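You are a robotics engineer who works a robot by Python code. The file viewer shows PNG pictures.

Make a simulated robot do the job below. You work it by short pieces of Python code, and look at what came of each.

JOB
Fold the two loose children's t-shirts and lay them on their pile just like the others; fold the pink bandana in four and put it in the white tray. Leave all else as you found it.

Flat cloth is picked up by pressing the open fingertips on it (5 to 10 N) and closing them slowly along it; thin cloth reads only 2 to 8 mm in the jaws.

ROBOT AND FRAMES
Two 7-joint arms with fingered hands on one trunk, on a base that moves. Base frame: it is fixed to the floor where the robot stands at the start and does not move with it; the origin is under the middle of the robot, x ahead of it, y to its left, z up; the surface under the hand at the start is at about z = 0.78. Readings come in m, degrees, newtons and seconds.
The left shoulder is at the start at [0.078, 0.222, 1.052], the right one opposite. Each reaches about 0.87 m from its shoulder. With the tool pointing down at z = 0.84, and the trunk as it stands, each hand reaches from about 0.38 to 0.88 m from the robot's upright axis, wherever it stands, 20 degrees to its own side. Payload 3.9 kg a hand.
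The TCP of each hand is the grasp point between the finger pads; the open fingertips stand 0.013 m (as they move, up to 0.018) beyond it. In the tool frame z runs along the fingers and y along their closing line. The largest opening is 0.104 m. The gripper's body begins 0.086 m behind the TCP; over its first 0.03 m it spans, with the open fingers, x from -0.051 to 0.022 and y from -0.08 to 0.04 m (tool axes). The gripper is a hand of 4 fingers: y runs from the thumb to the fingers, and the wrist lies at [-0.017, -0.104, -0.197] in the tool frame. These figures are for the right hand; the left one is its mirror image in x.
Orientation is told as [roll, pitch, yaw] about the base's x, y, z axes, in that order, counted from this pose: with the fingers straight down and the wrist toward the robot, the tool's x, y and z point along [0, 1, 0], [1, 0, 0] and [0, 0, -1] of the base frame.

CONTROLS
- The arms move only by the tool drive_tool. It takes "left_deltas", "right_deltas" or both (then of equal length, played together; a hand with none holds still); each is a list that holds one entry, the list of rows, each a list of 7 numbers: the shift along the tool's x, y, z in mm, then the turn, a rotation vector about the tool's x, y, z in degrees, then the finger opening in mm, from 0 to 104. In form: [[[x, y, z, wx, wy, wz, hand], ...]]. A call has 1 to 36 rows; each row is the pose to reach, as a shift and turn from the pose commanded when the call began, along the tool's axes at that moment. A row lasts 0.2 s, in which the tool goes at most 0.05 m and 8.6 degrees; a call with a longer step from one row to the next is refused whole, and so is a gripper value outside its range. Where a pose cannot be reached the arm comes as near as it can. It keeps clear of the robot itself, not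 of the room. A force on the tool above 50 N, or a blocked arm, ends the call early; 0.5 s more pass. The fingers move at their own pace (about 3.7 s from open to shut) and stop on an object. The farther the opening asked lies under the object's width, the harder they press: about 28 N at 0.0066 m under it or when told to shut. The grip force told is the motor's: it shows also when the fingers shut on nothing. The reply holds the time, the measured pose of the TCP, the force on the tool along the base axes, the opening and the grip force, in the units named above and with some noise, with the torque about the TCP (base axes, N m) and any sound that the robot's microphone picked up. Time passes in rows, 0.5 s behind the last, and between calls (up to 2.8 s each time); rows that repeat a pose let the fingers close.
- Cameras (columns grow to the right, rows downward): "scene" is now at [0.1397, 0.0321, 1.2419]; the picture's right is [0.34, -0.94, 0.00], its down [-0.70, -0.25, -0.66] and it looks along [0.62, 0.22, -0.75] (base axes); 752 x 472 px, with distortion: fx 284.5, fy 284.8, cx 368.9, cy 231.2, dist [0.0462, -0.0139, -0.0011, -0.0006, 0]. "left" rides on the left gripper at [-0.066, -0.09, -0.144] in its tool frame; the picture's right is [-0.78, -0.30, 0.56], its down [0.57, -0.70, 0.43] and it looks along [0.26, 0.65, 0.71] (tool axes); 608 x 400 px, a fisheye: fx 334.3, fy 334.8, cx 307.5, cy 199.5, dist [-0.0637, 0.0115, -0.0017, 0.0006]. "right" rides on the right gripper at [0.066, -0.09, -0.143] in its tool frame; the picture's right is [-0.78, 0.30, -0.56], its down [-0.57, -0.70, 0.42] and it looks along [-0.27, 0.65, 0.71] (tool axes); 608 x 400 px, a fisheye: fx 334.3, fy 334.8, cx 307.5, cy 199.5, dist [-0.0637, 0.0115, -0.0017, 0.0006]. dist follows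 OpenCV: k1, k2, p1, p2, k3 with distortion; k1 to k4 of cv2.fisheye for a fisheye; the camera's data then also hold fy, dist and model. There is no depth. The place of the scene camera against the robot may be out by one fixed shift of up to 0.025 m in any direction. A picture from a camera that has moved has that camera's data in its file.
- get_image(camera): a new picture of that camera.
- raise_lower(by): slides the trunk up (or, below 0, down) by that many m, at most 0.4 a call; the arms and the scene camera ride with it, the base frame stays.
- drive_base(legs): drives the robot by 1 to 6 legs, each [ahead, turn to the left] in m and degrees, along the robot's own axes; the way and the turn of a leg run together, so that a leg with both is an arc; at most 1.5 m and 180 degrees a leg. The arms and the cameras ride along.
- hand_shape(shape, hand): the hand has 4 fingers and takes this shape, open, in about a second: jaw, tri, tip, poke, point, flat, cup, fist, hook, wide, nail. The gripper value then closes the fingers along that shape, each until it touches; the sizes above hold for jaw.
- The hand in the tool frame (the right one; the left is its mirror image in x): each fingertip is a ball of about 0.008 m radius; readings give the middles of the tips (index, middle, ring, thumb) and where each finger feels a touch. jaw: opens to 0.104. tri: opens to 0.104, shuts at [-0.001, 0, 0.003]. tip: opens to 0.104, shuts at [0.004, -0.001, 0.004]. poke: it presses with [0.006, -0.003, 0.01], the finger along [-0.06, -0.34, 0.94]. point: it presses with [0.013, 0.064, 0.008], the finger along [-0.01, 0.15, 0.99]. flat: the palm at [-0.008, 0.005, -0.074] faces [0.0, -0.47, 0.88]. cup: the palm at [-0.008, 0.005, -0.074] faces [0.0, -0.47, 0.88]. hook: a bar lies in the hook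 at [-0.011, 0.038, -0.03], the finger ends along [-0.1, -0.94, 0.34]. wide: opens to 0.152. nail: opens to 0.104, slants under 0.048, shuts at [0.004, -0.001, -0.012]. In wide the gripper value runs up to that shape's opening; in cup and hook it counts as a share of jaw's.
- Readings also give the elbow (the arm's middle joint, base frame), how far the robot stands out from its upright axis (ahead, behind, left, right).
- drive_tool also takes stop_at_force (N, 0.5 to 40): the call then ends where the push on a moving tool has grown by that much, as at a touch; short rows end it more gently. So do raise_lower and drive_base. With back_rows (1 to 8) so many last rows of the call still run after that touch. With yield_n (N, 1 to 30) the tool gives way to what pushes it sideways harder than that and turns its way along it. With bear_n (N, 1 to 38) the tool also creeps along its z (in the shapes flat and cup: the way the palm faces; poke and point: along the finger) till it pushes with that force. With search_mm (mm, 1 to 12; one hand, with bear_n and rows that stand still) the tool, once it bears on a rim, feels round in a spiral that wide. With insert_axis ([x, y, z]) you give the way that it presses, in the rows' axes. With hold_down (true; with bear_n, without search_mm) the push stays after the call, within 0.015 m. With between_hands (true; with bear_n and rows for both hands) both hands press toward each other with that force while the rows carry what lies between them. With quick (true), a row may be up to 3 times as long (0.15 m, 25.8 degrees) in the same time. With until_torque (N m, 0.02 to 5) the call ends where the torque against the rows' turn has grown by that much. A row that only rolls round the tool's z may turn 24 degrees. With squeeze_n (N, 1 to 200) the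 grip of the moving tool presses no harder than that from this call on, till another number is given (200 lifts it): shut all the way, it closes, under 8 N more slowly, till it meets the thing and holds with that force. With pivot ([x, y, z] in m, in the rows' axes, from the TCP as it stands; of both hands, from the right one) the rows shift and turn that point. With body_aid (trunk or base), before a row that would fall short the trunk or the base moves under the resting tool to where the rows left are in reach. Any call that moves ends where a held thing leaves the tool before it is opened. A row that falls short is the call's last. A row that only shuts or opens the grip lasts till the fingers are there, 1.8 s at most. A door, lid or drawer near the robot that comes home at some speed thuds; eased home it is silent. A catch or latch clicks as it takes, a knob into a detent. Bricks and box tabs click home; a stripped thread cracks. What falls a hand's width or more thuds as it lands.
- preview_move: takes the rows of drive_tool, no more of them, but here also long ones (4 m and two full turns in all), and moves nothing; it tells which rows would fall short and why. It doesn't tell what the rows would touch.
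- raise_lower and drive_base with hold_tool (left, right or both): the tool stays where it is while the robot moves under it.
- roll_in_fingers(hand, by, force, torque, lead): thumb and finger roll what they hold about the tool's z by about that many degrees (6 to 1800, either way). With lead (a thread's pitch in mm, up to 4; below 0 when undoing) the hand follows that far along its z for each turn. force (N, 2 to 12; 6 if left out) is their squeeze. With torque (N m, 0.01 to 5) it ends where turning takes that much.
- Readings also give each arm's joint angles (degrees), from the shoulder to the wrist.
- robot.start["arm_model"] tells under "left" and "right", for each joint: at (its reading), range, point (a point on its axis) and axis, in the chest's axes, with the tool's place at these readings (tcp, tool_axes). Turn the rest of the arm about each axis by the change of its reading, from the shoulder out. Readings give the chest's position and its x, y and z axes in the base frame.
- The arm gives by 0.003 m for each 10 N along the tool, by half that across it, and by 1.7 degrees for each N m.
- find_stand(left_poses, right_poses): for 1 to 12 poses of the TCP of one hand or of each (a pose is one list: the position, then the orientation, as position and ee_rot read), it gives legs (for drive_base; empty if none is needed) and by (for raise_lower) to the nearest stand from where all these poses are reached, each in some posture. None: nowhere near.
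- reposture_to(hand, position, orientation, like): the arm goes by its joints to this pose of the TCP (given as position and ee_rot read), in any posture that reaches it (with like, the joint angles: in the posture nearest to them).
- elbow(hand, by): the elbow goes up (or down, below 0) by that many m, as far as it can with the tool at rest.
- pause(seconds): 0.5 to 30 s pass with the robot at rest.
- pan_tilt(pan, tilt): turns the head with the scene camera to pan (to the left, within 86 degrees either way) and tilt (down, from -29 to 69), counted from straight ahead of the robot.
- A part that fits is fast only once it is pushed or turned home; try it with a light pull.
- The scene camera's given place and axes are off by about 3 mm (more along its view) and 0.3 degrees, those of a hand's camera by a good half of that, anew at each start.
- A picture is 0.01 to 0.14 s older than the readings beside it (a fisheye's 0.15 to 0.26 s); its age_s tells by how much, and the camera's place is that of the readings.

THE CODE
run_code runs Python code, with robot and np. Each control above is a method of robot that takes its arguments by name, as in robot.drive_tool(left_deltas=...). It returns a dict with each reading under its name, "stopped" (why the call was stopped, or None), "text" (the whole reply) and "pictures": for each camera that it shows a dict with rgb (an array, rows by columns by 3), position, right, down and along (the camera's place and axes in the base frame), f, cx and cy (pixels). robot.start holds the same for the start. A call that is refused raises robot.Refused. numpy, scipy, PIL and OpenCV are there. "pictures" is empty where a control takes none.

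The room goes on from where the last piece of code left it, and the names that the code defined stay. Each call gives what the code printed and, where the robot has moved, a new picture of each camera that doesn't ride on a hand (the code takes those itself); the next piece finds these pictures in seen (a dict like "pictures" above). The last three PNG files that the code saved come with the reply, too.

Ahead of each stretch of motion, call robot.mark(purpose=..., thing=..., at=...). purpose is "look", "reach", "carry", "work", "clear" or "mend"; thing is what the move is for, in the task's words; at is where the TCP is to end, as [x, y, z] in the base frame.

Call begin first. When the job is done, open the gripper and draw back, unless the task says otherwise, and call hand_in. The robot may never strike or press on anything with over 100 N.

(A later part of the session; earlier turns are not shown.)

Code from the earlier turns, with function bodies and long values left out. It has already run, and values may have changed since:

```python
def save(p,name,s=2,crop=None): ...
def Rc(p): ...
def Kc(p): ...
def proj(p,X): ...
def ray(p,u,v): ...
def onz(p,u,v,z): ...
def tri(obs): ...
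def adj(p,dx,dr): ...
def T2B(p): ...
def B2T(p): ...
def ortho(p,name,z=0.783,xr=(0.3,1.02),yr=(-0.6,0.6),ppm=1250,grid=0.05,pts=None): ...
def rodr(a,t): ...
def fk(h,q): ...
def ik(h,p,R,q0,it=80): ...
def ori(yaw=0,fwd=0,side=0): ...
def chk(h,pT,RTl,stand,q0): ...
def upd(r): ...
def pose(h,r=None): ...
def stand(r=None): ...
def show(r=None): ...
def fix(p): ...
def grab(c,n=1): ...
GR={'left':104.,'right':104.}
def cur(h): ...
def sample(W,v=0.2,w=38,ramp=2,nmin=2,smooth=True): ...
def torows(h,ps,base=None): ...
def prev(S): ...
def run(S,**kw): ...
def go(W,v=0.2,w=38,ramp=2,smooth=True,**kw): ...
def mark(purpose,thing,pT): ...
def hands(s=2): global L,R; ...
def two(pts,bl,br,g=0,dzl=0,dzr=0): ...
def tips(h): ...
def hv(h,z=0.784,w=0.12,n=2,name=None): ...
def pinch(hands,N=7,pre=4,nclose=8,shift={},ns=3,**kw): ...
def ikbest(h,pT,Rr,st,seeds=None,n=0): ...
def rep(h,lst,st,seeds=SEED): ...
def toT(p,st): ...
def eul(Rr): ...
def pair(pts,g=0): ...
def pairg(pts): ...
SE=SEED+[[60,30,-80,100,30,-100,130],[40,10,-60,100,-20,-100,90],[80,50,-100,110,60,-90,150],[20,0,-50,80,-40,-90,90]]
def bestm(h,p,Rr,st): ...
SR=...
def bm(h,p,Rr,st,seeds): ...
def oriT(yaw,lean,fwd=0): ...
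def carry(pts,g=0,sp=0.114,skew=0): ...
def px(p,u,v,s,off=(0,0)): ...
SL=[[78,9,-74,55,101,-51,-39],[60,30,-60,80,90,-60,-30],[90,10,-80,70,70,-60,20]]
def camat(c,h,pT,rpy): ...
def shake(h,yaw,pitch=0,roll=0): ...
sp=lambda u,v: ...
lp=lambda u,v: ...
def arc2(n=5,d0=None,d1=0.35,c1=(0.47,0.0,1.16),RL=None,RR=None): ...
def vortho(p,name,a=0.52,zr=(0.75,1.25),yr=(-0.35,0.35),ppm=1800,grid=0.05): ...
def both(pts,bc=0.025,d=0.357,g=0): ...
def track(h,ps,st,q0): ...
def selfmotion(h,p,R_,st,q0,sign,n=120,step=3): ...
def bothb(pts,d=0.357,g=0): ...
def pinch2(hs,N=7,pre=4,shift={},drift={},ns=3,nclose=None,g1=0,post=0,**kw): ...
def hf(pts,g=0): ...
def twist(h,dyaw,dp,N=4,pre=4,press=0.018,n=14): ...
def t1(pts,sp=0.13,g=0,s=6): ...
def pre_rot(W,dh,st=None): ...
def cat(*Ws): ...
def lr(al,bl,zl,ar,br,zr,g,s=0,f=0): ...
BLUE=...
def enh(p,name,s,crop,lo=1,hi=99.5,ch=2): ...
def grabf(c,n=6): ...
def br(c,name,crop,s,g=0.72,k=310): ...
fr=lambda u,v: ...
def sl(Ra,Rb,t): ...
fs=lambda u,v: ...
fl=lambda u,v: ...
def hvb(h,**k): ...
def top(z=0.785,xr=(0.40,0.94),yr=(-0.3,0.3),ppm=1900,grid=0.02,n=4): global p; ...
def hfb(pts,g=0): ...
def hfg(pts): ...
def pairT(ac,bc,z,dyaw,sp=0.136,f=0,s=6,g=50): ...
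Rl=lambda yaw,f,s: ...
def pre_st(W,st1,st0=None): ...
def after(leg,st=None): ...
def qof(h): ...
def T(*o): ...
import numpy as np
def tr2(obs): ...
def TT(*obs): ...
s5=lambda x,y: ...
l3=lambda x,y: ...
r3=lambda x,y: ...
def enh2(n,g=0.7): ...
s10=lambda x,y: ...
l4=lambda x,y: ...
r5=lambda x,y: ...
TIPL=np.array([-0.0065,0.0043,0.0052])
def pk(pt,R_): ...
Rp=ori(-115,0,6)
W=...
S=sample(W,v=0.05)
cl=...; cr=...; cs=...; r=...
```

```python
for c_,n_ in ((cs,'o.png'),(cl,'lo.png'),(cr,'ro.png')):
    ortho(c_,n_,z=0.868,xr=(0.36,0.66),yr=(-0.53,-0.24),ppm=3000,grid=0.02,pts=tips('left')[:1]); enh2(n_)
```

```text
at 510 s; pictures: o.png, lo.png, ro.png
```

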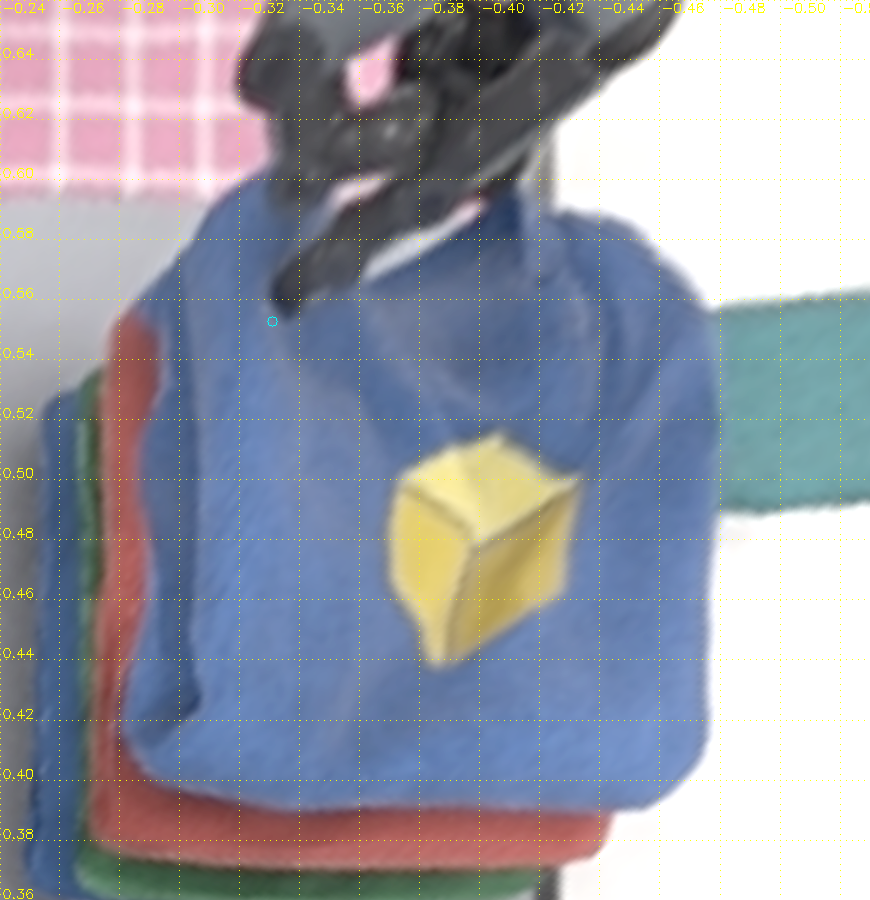

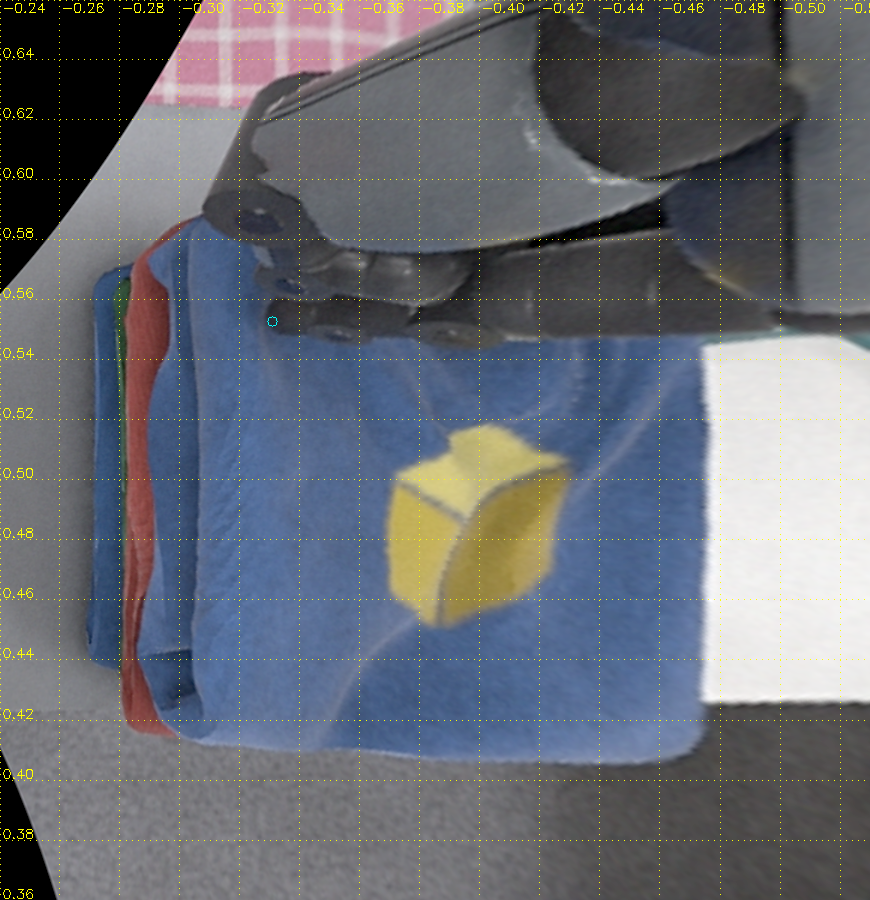

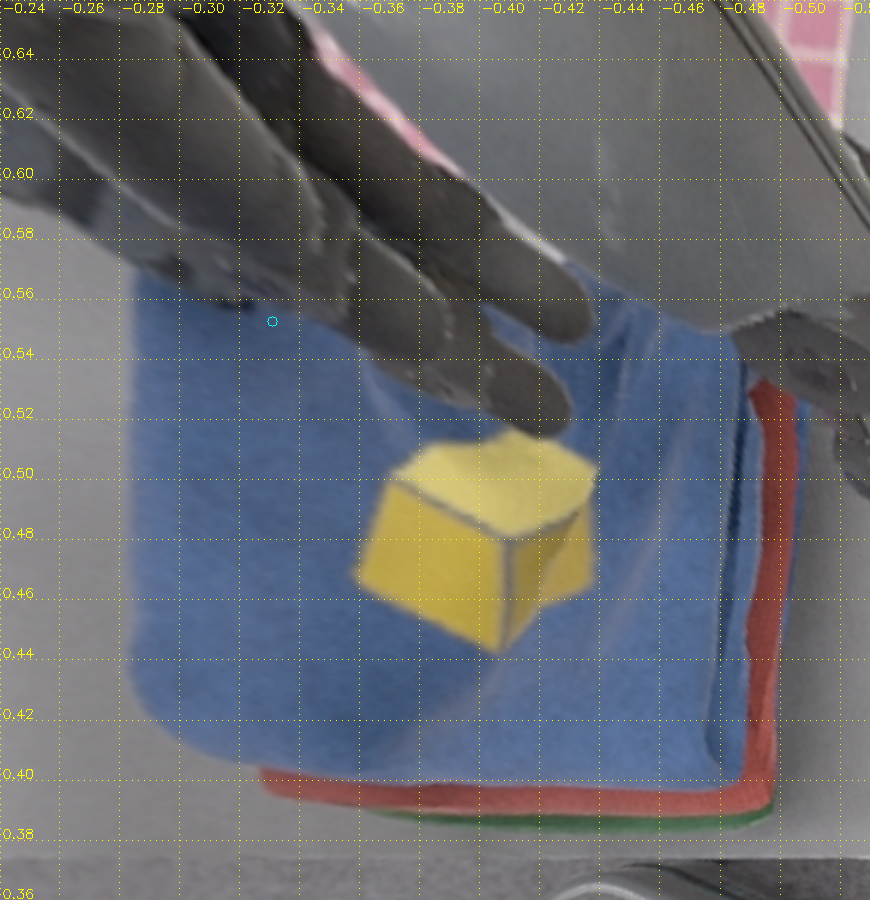

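```python
def press(hs,d,N=4,hold=3,dp={}):
    D={}
    for h in hs:
        p0,R_=pose(h); e=np.array(dp.get(h,(0,0,0)),float)
        D[h+'_deltas']=[torows(h,[(p0+(e+[0,0,-d])*min(1,(i+1)/2),R_,GR[h]) for i in range(2+hold)])]
    return upd(robot.drive_tool(**D,bear_n=N))
mark('work',BLUE,(0.559,-0.322,0.86))
r=press(['left'],0.012,N=4,hold=3,dp={'left':(0,0.010,0)}); show()
Rp=ori(-90,4,-8)
p0,R_=pose('left')
W={'left':[(p0+[-0.005,0,0.04],R_,0),pk((0.47,-0.318,0.908),Rp),pk((0.425,-0.318,0.892),Rp)],
   'right':[((0.47,-0.515,0.935),ori(76,3,5),58),((0.44,-0.505,0.91),ori(82,1,3),58),((0.424,-0.498,0.892),ori(84,0,2),58)]}
S=sample(W,v=0.1); r=prev(S)
if 'every row' in r['text']:
    mark('reach',BLUE,(0.425,-0.39,0.892))
    r=run(S); show()
    cs=grab('scene',4); cl=grab('left',3); cr=grab('right',3)
    for c_,n_ in ((cl,'lo.png'),(cr,'ro.png')):
        ortho(c_,n_,z=0.866,xr=(0.36,0.62),yr=(-0.53,-0.26),ppm=3000,grid=0.02,pts=tips('left')[:1]+tips('right')); enh2(n_)
    save(cs,'s.png',7,(380,120,540,280)); enh2('s.png')
```

```text
t 511.4 stopped None stand [  0.055   0.008 -24.1     1.083]
  left [ 0.5605 -0.3197  0.8618] rpy [  -0.5   -0.1 -105.2] F [ 0.3  0.  -0.3] w 0.0 gf 0.0 q [ 67.  27. -53.  84.  82. -67. -20.]
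  right [ 0.4804 -0.5202  0.9408] rpy [-1.  -6.3 74.1] F [-0.3  0.4  0.1] w 0.0579 gf 0.1 q [ 85.  70. -79.  64. 144. -88. -87.]
   left_mean force [0.3, 0.16, -0.31]
   right_mean force [-0.36, 0.27, 0.07]
   left joints allow a turn about the tool's z of [50.0, -170.0]
10 rows; every row is in reach
left fingertips at the last pose, as now bent (base frame): [[0.5, -0.169, 0.893], [0.51, -0.154, 0.941], [0.526, -0.144, 0.951], [0.494, -0.161, 0.935]]
right fingertips at the last pose, as now bent (base frame): [[0.538, -0.31, 0.889], [0.559, -0.306, 0.889], [0.581, -0.301, 0.893], [0.563, -0.381, 0.887]]
t 514.0 stopped None stand [  0.055   0.008 -24.1     1.083]
  left [ 0.4313 -0.3128  0.8967] rpy [  4.1  -8.  -89.9] F [ 0.3  0.1 -0.6] w 0.0 gf 0.2 q [ 59.  32. -59. 119.  48. -65.  26.]
  right [ 0.4241 -0.4976  0.8921] rpy [ 0.1 -2.1 83.7] F [-0.3  0.4  0.1] w 0.0579 gf 0.0 q [ 80.  79. -80.  83. 140. -85. -92.]
   left joints allow a turn about the tool's z of [200.0, -80.0]
   right joints allow a turn about the tool's z of [230.0, -100.0]
at 514 s; pictures: scene, lo.png, ro.png, s.png
```

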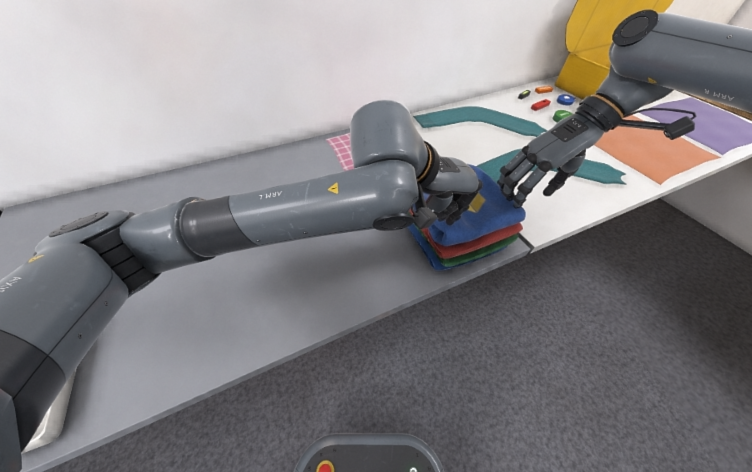

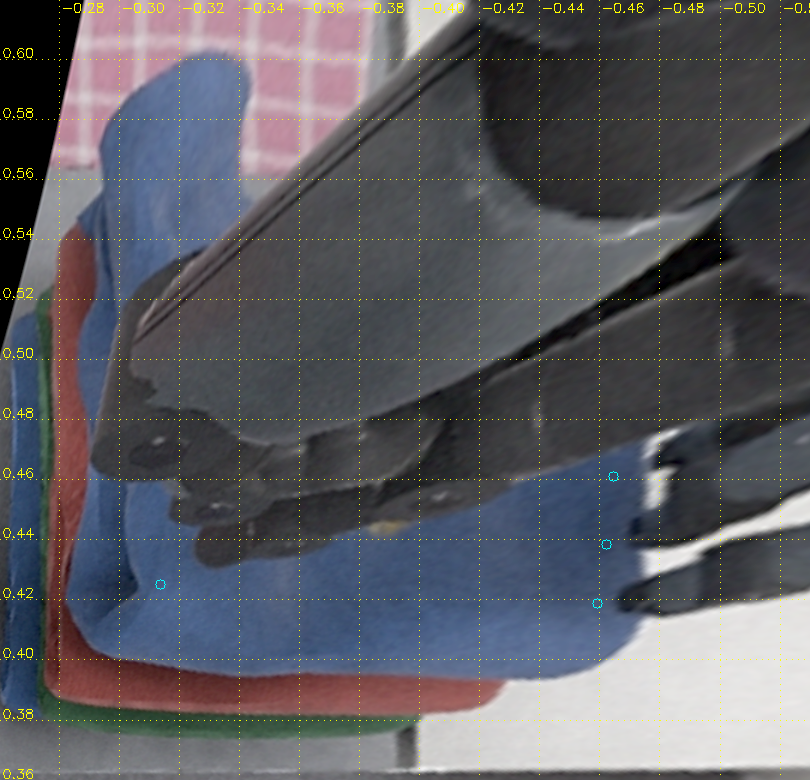

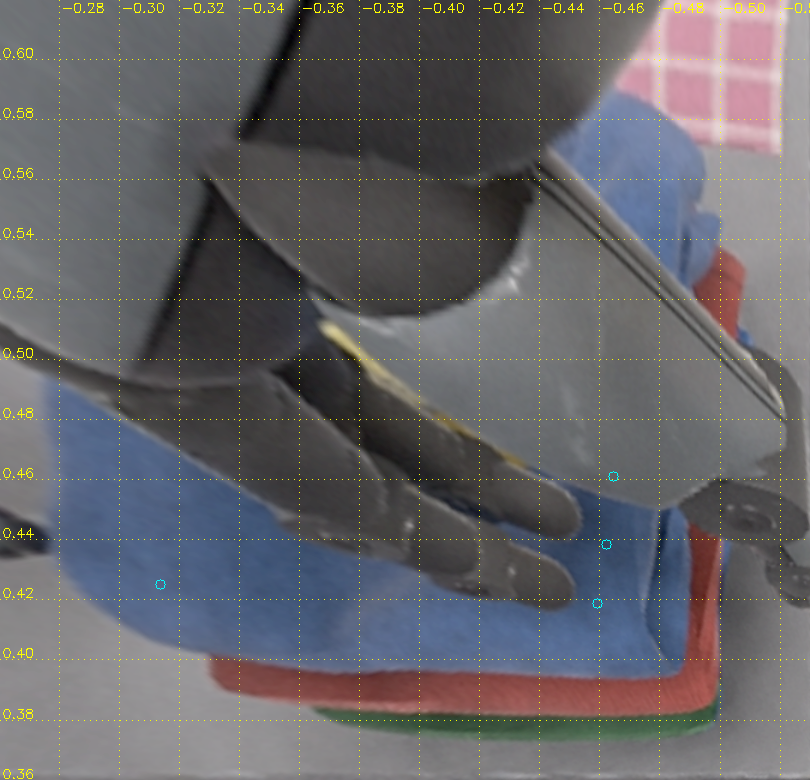

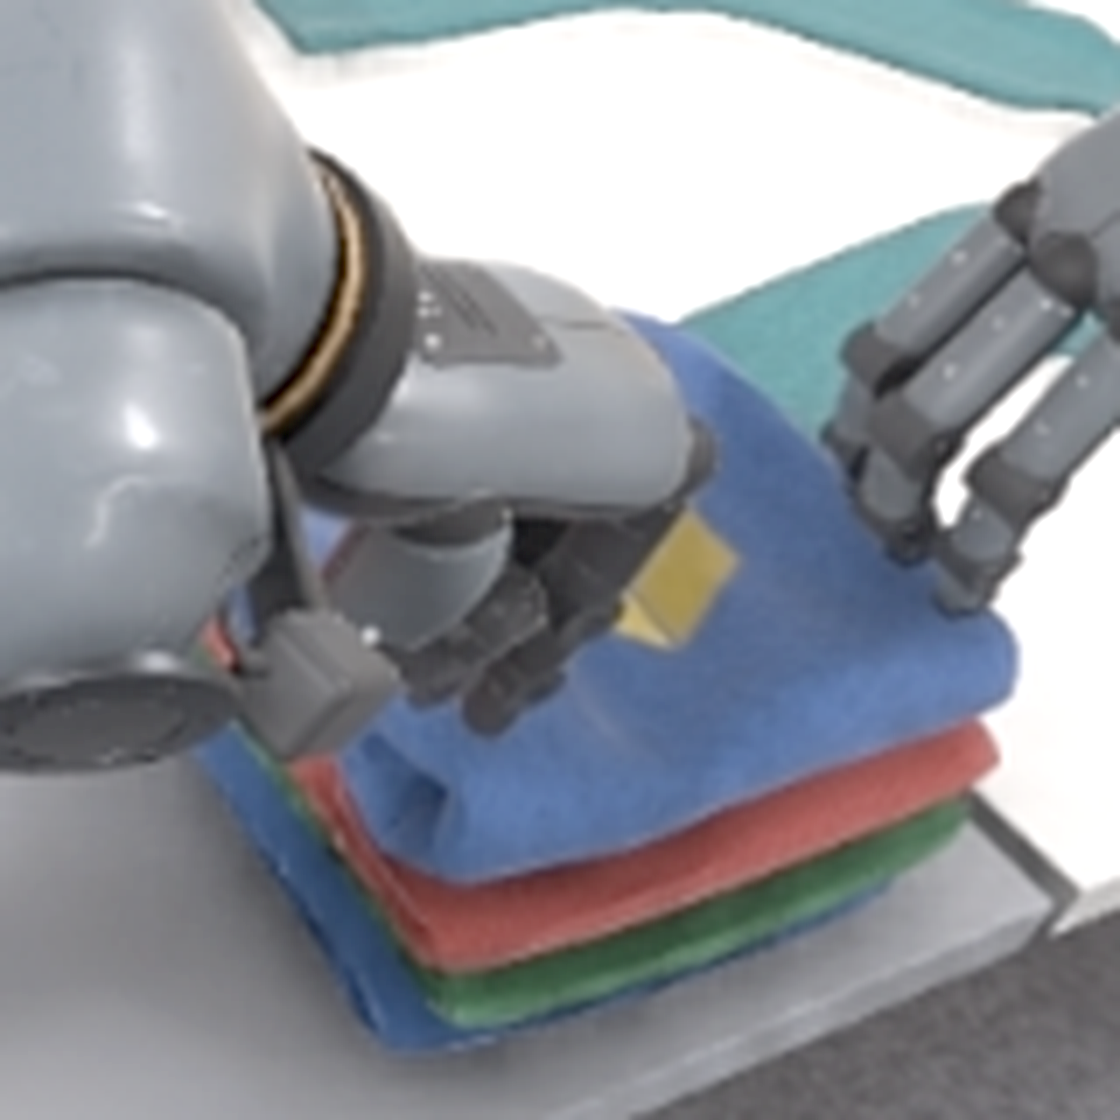

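```python
def press(hs,dps,N=4,hold=4,ns=3):
    D={}
    for h in hs:
        p0,R_=pose(h); e=np.array(dps[h],float)
        D[h+'_deltas']=[torows(h,[(p0+e*min(1,(i+1)/ns),R_,GR[h]) for i in range(ns+hold)])]
    return upd(robot.drive_tool(**D,bear_n=N))
mark('work',BLUE,(0.425,-0.39,0.85))
r=press(['left','right'],{'left':(-0.002,-0.005,-0.040),'right':(-0.004,0,-0.030)},N=5,hold=5); show()
cs=grab('scene',4); save(cs,'s.png',7,(380,120,540,280)); enh2('s.png'); hands(1.3)
```

```text
t 515.9 stopped None stand [  0.054   0.008 -24.      1.083]
  left [ 0.4297 -0.316   0.8472] rpy [  4.2  -8.3 -90. ] F [ 0.4 -0.4  3.9] w 0.0 gf 0.0 q [ 54.  31. -63. 117.  42. -60.  25.]
  right [ 0.4197 -0.4974  0.8538] rpy [-0.1 -2.3 83.7] F [0.5 0.4 3.3] w 0.0573 gf 0.0 q [ 76.  78. -80.  83. 139. -81. -94.]
   left_mean force [0.42, -0.06, 2.8]
   right_mean force [0.42, 0.49, 2.38]
   left joints allow a turn about the tool's z of [200.0, -90.0]
   right joints allow a turn about the tool's z of [230.0, -100.0]
at 516 s; pictures: scene, s.png, l.png, r.png
```

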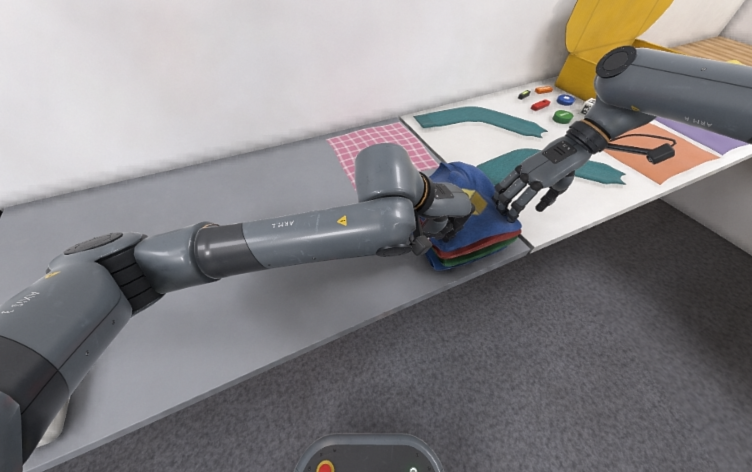

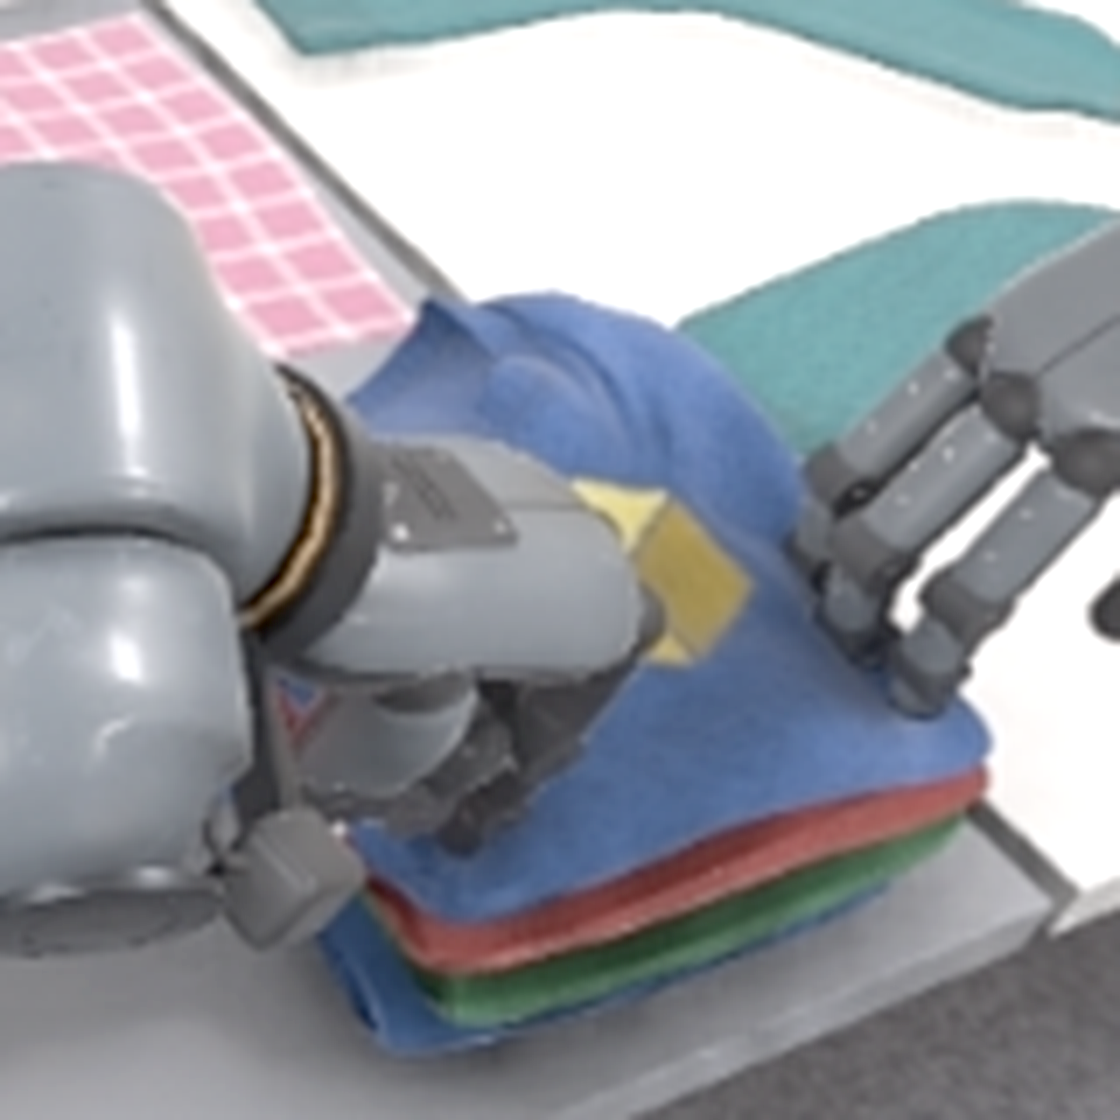

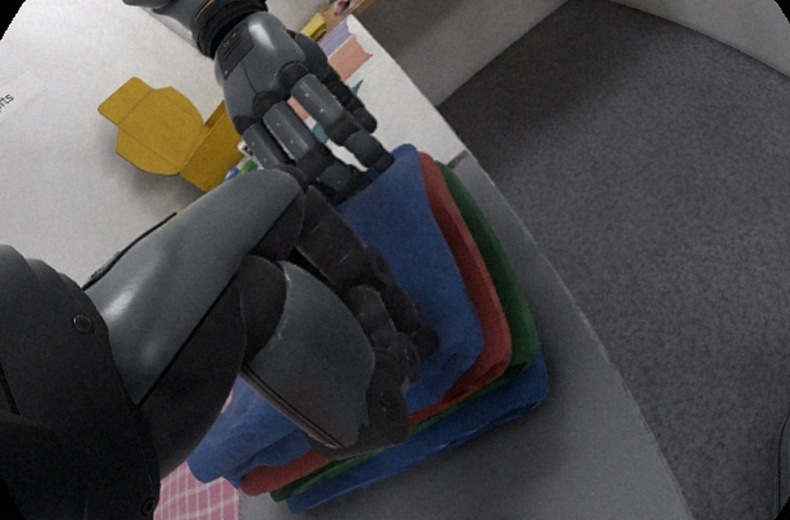

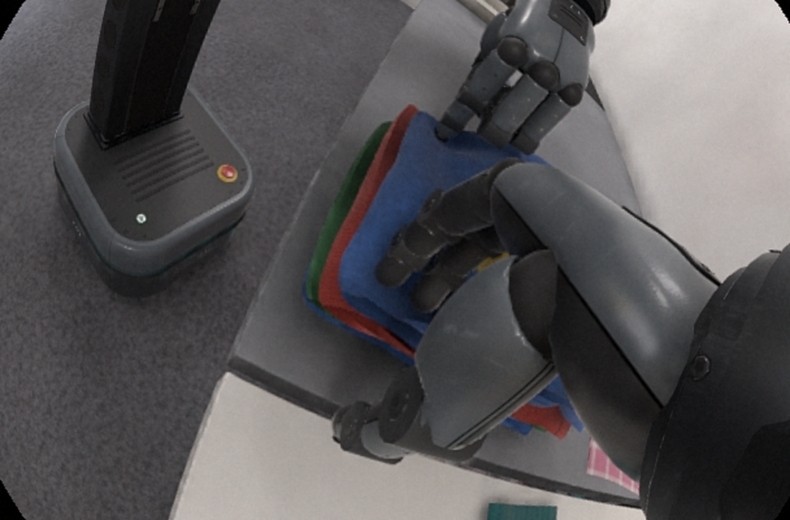

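```python
pl_,Rl_=pose('left'); pr_,Rr2=pose('right')
Rp=ori(-92,0,-10)
W={'left':[(pl_+[0,0,0.045],Rl_,0),pk((0.49,-0.316,0.915),Rp),pk((0.562,-0.316,0.912),Rp)],
   'right':[(pr_+[0,0,0.045],Rr2,58),((0.48,-0.495,0.918),ori(80,2,2),58),((0.530,-0.490,0.915),ori(76,4,0),58)]}
S=sample(W,v=0.11); r=prev(S)
if 'every row' in r['text']:
    mark('reach',BLUE,(0.55,-0.39,0.915))
    r=run(S); show()
    cs=grab('scene',4); cl=grab('left',3); cr=grab('right',3)
    for c_,n_ in ((cl,'lo.png'),(cr,'ro.png')):
        ortho(c_,n_,z=0.868,xr=(0.36,0.66),yr=(-0.53,-0.24),ppm=3000,grid=0.02,pts=tips('left')[:1]+tips('right')); enh2(n_)
    save(cs,'s.png',7,(380,120,540,280)); enh2('s.png')
```

```text
11 rows; every row is in reach
left fingertips at the last pose, as now bent (base frame): [[0.63, -0.124, 0.911], [0.644, -0.108, 0.958], [0.661, -0.098, 0.966], [0.627, -0.114, 0.953]]
right fingertips at the last pose, as now bent (base frame): [[0.642, -0.267, 0.909], [0.663, -0.266, 0.91], [0.685, -0.265, 0.915], [0.657, -0.342, 0.909]]
t 518.7 stopped None stand [  0.055   0.008 -24.      1.084]
  left [ 0.5697 -0.3111  0.9139] rpy [  0.3 -10.  -92. ] F [ 0.1  0.7 -1. ] w 0.0 gf 0.1 q [ 62.  35. -49.  98.  73. -59.  -2.]
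  right [ 0.5303 -0.4893  0.913 ] rpy [-3.4 -0.8 76.5] F [ 0.1  0.7 -0.2] w 0.0576 gf 0.0 q [ 83.  62. -76.  64. 135. -83. -85.]
   left joints allow a turn about the tool's z of [80.0, -180.0]
   right joints allow a turn about the tool's z of [240.0, -50.0]
at 519 s; pictures: scene, lo.png, ro.png, s.png
```

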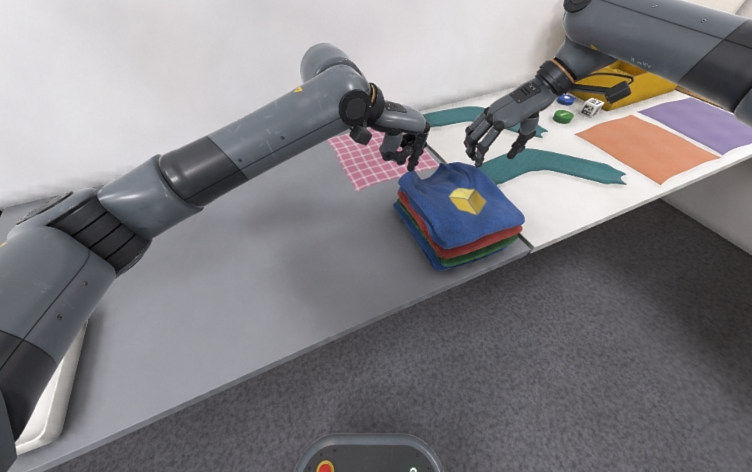

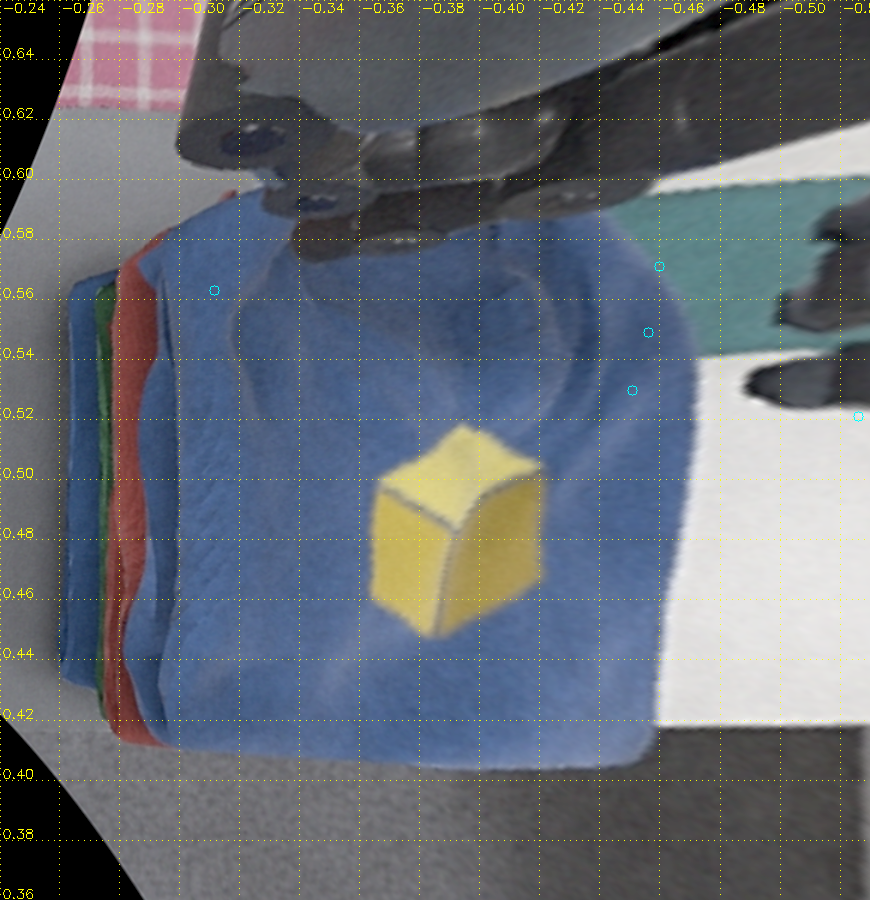

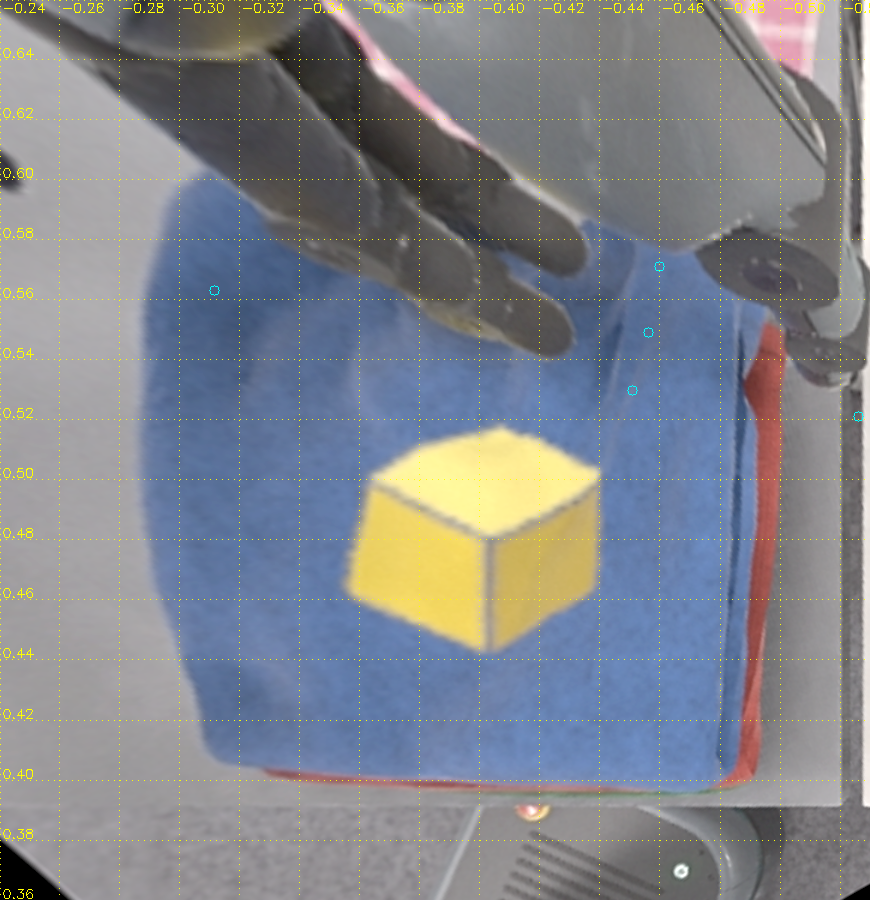

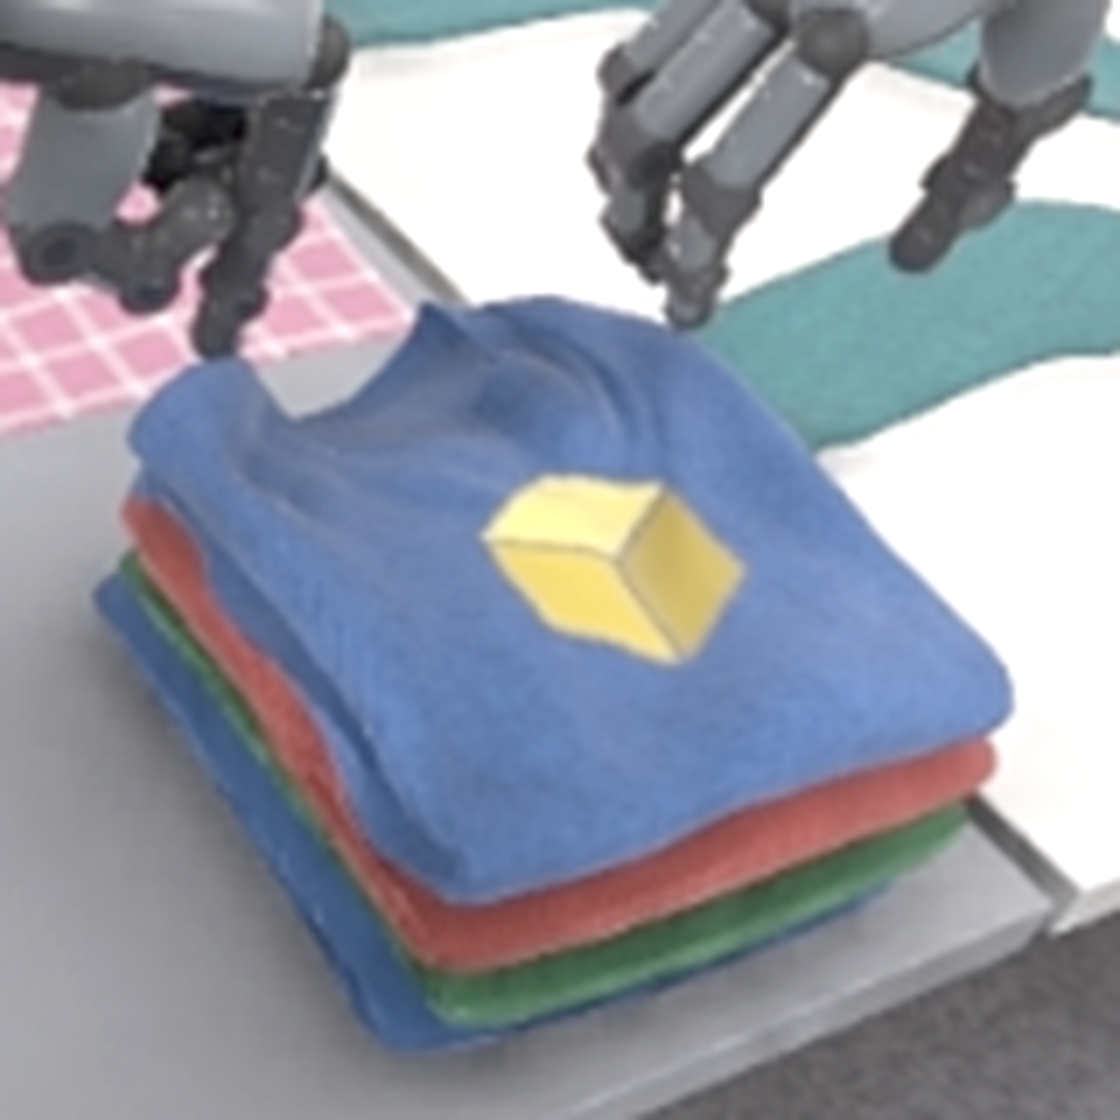

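```python
mark('work',BLUE,(0.55,-0.39,0.853))
r=press(['left','right'],{'left':(0.002,-0.008,-0.056),'right':(0.003,0.002,-0.048)},N=5,hold=5,ns=5); show()
pl_,Rl_=pose('left'); pr_,Rr2=pose('right')
cs=grab('scene',4); save(cs,'s.png',7,(380,120,540,280)); enh2('s.png'); hands(1.3)
```

```text
t 520.8 stopped None stand [  0.054   0.008 -24.1     1.084]
  left [ 0.5727 -0.3165  0.846 ] rpy [  0.4 -10.2 -92. ] F [0.4 0.6 4.2] w 0.0 gf 0.0 q [ 57.  32. -53.  94.  69. -53.  -6.]
  right [ 0.5338 -0.4871  0.8549] rpy [-3.5 -1.  76.4] F [-0.7 -0.1  3.1] w 0.0573 gf 0.1 q [ 78.  59. -75.  62. 133. -79. -88.]
   left_mean force [0.07, 0.63, 3.48]
   right_mean force [-0.43, -0.09, 2.57]
   left joints allow a turn about the tool's z of [70.0, -130.0]
   right joints allow a turn about the tool's z of [60.0, -50.0]
at 523 s; pictures: scene, s.png, l.png, r.png
```

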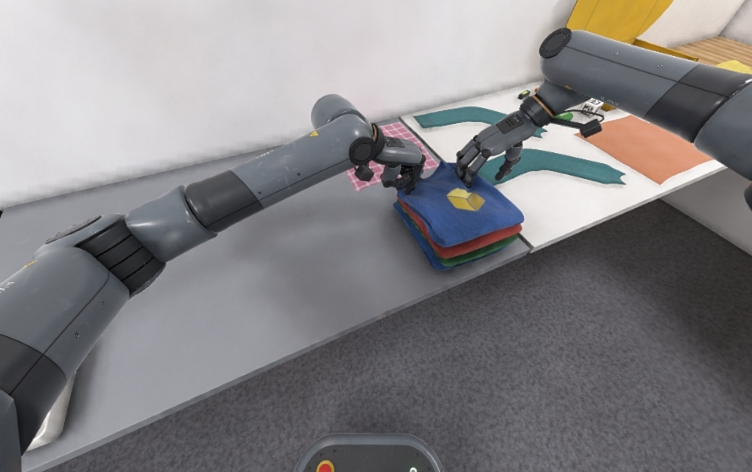

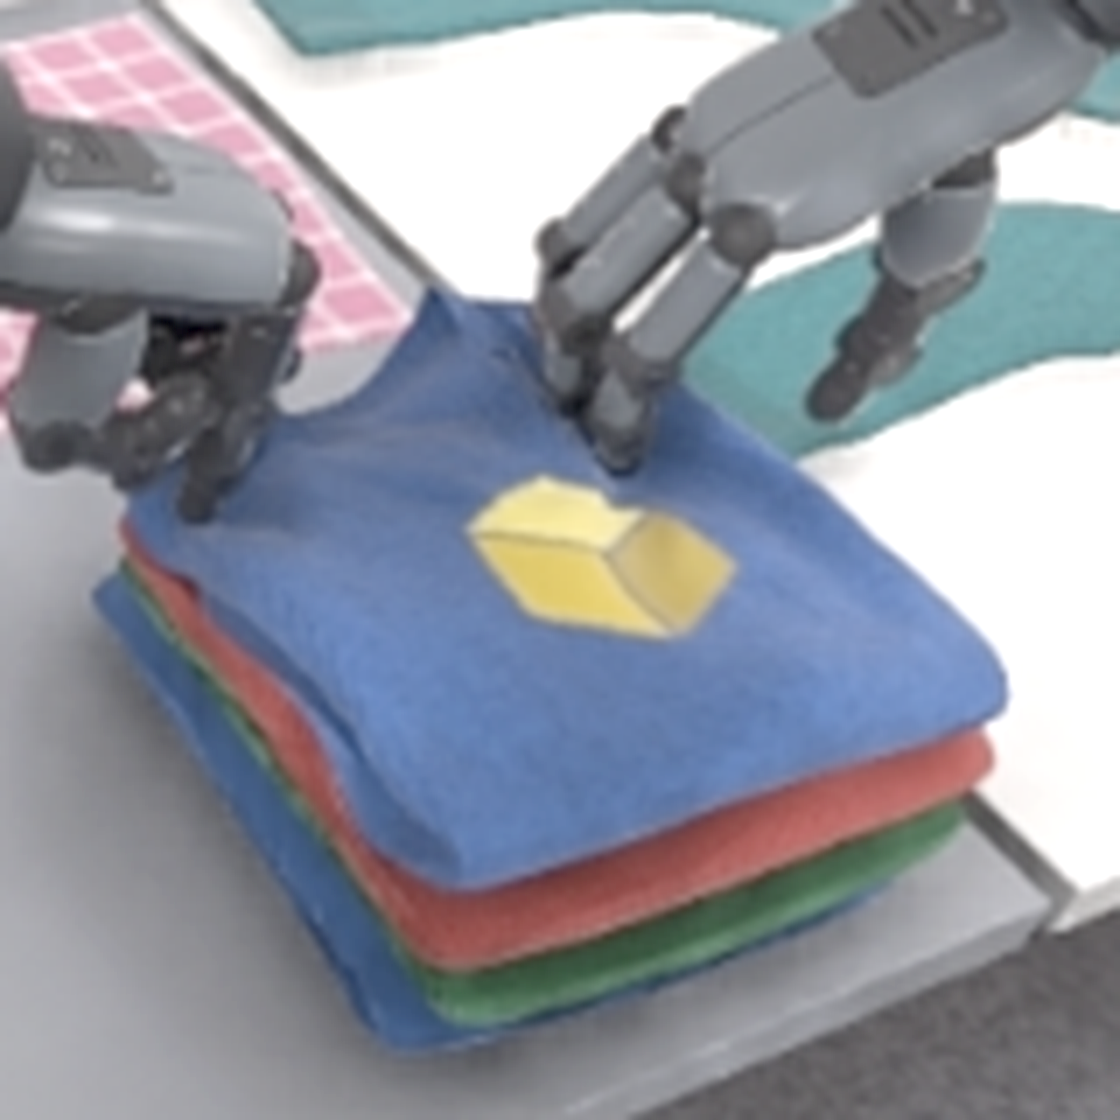

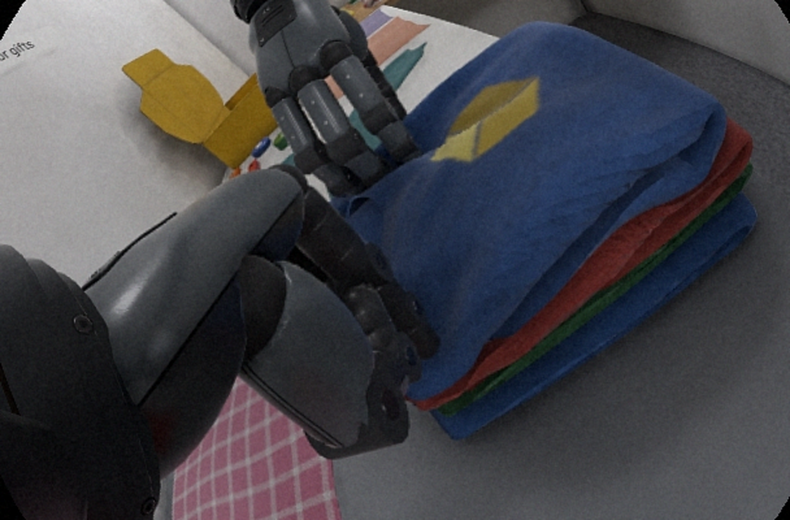

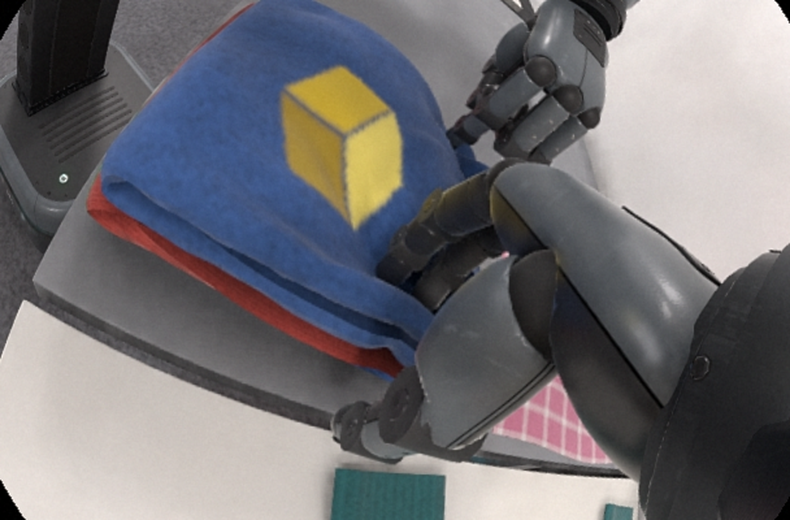

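```python
SEEDS=SE+SL+SR
tests={'pinch':{'left':((0.80,-0.262,0.795),ori(0,0,0)),'right':((0.80,-0.462,0.795),ori(0,0,0))},
'lift':{'left':((0.79,-0.262,0.93),ori(0,5,0)),'right':((0.79,-0.462,0.93),ori(0,5,0))},
'over':{'left':((0.78,0.06,0.92),ori(0,15,0)),'right':((0.78,-0.14,0.92),ori(0,15,0))},
'laid':{'left':((0.66,0.06,0.80),ori(0,30,0)),'right':((0.66,-0.14,0.80),ori(0,30,0))},
'p2':{'left':((0.71,-0.04,0.795),ori(-90,0,0))},
'tray0':{'left':((0.49,0.34,0.93),ori(-90,0,-10))},
'tray1':{'left':((0.49,0.43,0.82),ori(-90,0,-25))}}
for lg in ([0.115,0],[0.115,12],[0.11,18]):
    st=after(lg); print(lg,np.round(st,3))
    for k_,d_ in tests.items(): print('  ',k_,{h:bm(h,np.array(p_),R_,st,SEEDS) for h,(p_,R_) in d_.items()})
```

```text
[0.115, 0] [  0.159  -0.039 -24.1     1.084]
   pinch {'left': (46, [88, 38, -100, 88, 55, -69, 107]), 'right': (64, [72, 41, -77, 67, 72, -43, 23])}
   lift {'left': (36, [98, 45, -94, 98, 60, -79, 104]), 'right': (63, [77, 52, -68, 81, 72, -51, 26])}
   over {'left': (11, [8, 32, -2, 133, 3, -94, 40]), 'right': (47, [81, 27, -77, 97, 34, -64, 75])}
   laid {'left': (5, [-37, 16, -19, 139, -45, -50, 55]), 'right': (34, [13, 11, -57, 110, -30, -56, 49])}
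   p2 {'left': (25, [100, 86, -119, 119, 126, -27, -44])}
   tray0 {'left': (6, [-58, 42, 78, 123, 133, -109, -73])}
   tray1 {'left': (6, [-60, 54, 55, 86, 137, -109, -105])}
[0.115, 12] [  0.163  -0.027 -12.1     1.084]
   pinch {'left': (38, [90, 15, -98, 69, 58, -66, 98]), 'right': (62, [48, 56, -48, 82, 59, -53, 22])}
   lift {'left': (39, [100, 23, -91, 81, 62, -76, 98]), 'right': (51, [50, 63, -37, 93, 62, -63, 23])}
   over {'left': (20, [22, 24, -17, 124, -1, -94, 39]), 'right': (35, [55, 34, -54, 109, 21, -78, 62])}
   laid {'left': (12, [-27, 5, -29, 132, -45, -49, 40]), 'right': (25, [-7, 5, -43, 119, -35, -52, 35])}
   p2 {'left': (35, [31, 43, -29, 109, 75, -77, -31])}
   tray0 {'left': (15, [-51, 58, 67, 125, 134, -100, -70])}
   tray1 {'left': (23, [-22, 123, -61, 89, 17, 92, 14])}
[0.11, 18] [ 0.16  -0.02  -6.1    1.084]
   pinch {'left': (24, [91, 1, -97, 54, 61, -63, 91]), 'right': (59, [36, 59, -33, 85, 56, -56, 19])}
   lift {'left': (34, [102, 11, -90, 69, 63, -74, 92]), 'right': (48, [37, 67, -22, 96, 61, -66, 21])}
   over {'left': (24, [32, 33, -30, 120, 8, -91, 51]), 'right': (32, [43, 32, -40, 112, 15, -83, 53])}
   laid {'left': (17, [-20, 5, -34, 127, -44, -52, 40]), 'right': (21, [-11, 7, -37, 123, -35, -51, 35])}
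   p2 {'left': (41, [89, 56, -97, 103, 119, -35, -38])}
   tray0 {'left': (18, [-48, 69, 60, 124, 136, -94, -70])}
   tray1 {'left': (27, [-9, 117, -58, 88, 6, 88, 26])}
at 523 s; pictures: none, as the robot has not moved
```

```python
BAND='pink bandana'
leg=[0.11,17]; st1=after(leg); print(np.round(st1,3))
Wh=pre_st({'left':[((0.785,-0.262,0.935),ori(0,0,0),0)],'right':[((0.785,-0.462,0.935),ori(0,0,0),56)]},st1)
print({h:np.round(Wh[h][0][0],3) for h in Wh})
pl_,Rl_=pose('left'); pr_,Rr2=pose('right')
W={'left':[(pl_+[0,0,0.055],Rl_,0),((0.58,-0.35,0.935),sl(Rl_,Wh['left'][0][1],0.35),0),Wh['left'][0]],
   'right':[(pr_+[0,0,0.055],Rr2,58),((0.53,-0.54,0.935),sl(Rr2,Wh['right'][0][1],0.35),58),Wh['right'][0]]}
S=sample(W,v=0.13,w=40); r=prev(S)
```

```text
[ 0.159 -0.021 -7.1    1.084]
{'left': array([ 0.582, -0.405,  0.935]), 'right': array([ 0.523, -0.596,  0.935])}
16 rows; every row is in reach
left fingertips at the last pose, as now bent (base frame): [[0.675, -0.214, 0.93], [0.673, -0.197, 0.977], [0.67, -0.178, 0.986], [0.673, -0.214, 0.972]]
right fingertips at the last pose, as now bent (base frame): [[0.718, -0.397, 0.929], [0.718, -0.418, 0.929], [0.719, -0.44, 0.934], [0.643, -0.408, 0.93]]
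at 526 s; pictures: scene
```

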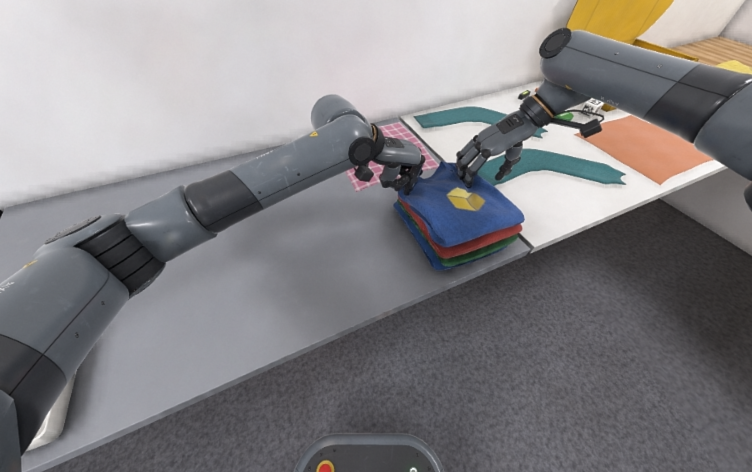

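```python
mark('clear',BLUE,(0.55,-0.50,0.935))
r=run(S); show()
cs=grab('scene',4); cl=grab('left',3); cr=grab('right',3)
save(cs,'s.png',7,(370,120,550,290)); enh2('s.png'); br(cl,'l.png',(0,0,608,400),1.6); br(cr,'r.png',(0,0,608,400),1.6)
```

```text
t 529.5 stopped None stand [  0.055   0.008 -24.      1.084]
  left [ 0.5819 -0.4044  0.9314] rpy [  0.3   0.1 -16.7] F [ 0.1  0.3 -1.1] w 0.0 gf 0.0 q [ 83.   4. -60.  63.  37. -90.  76.]
  right [ 0.5238 -0.5962  0.9338] rpy [ -0.2  -0.3 -17. ] F [-0.1  1.1  0. ] w 0.056 gf 0.1 q [ 94.  84. -99.  96.  89. -42.  28.]
   left joints allow a turn about the tool's z of [90.0, -20.0]
   right joints allow a turn about the tool's z of [30.0, -70.0]
at 530 s; pictures: scene, s.png, l.png, r.png
```

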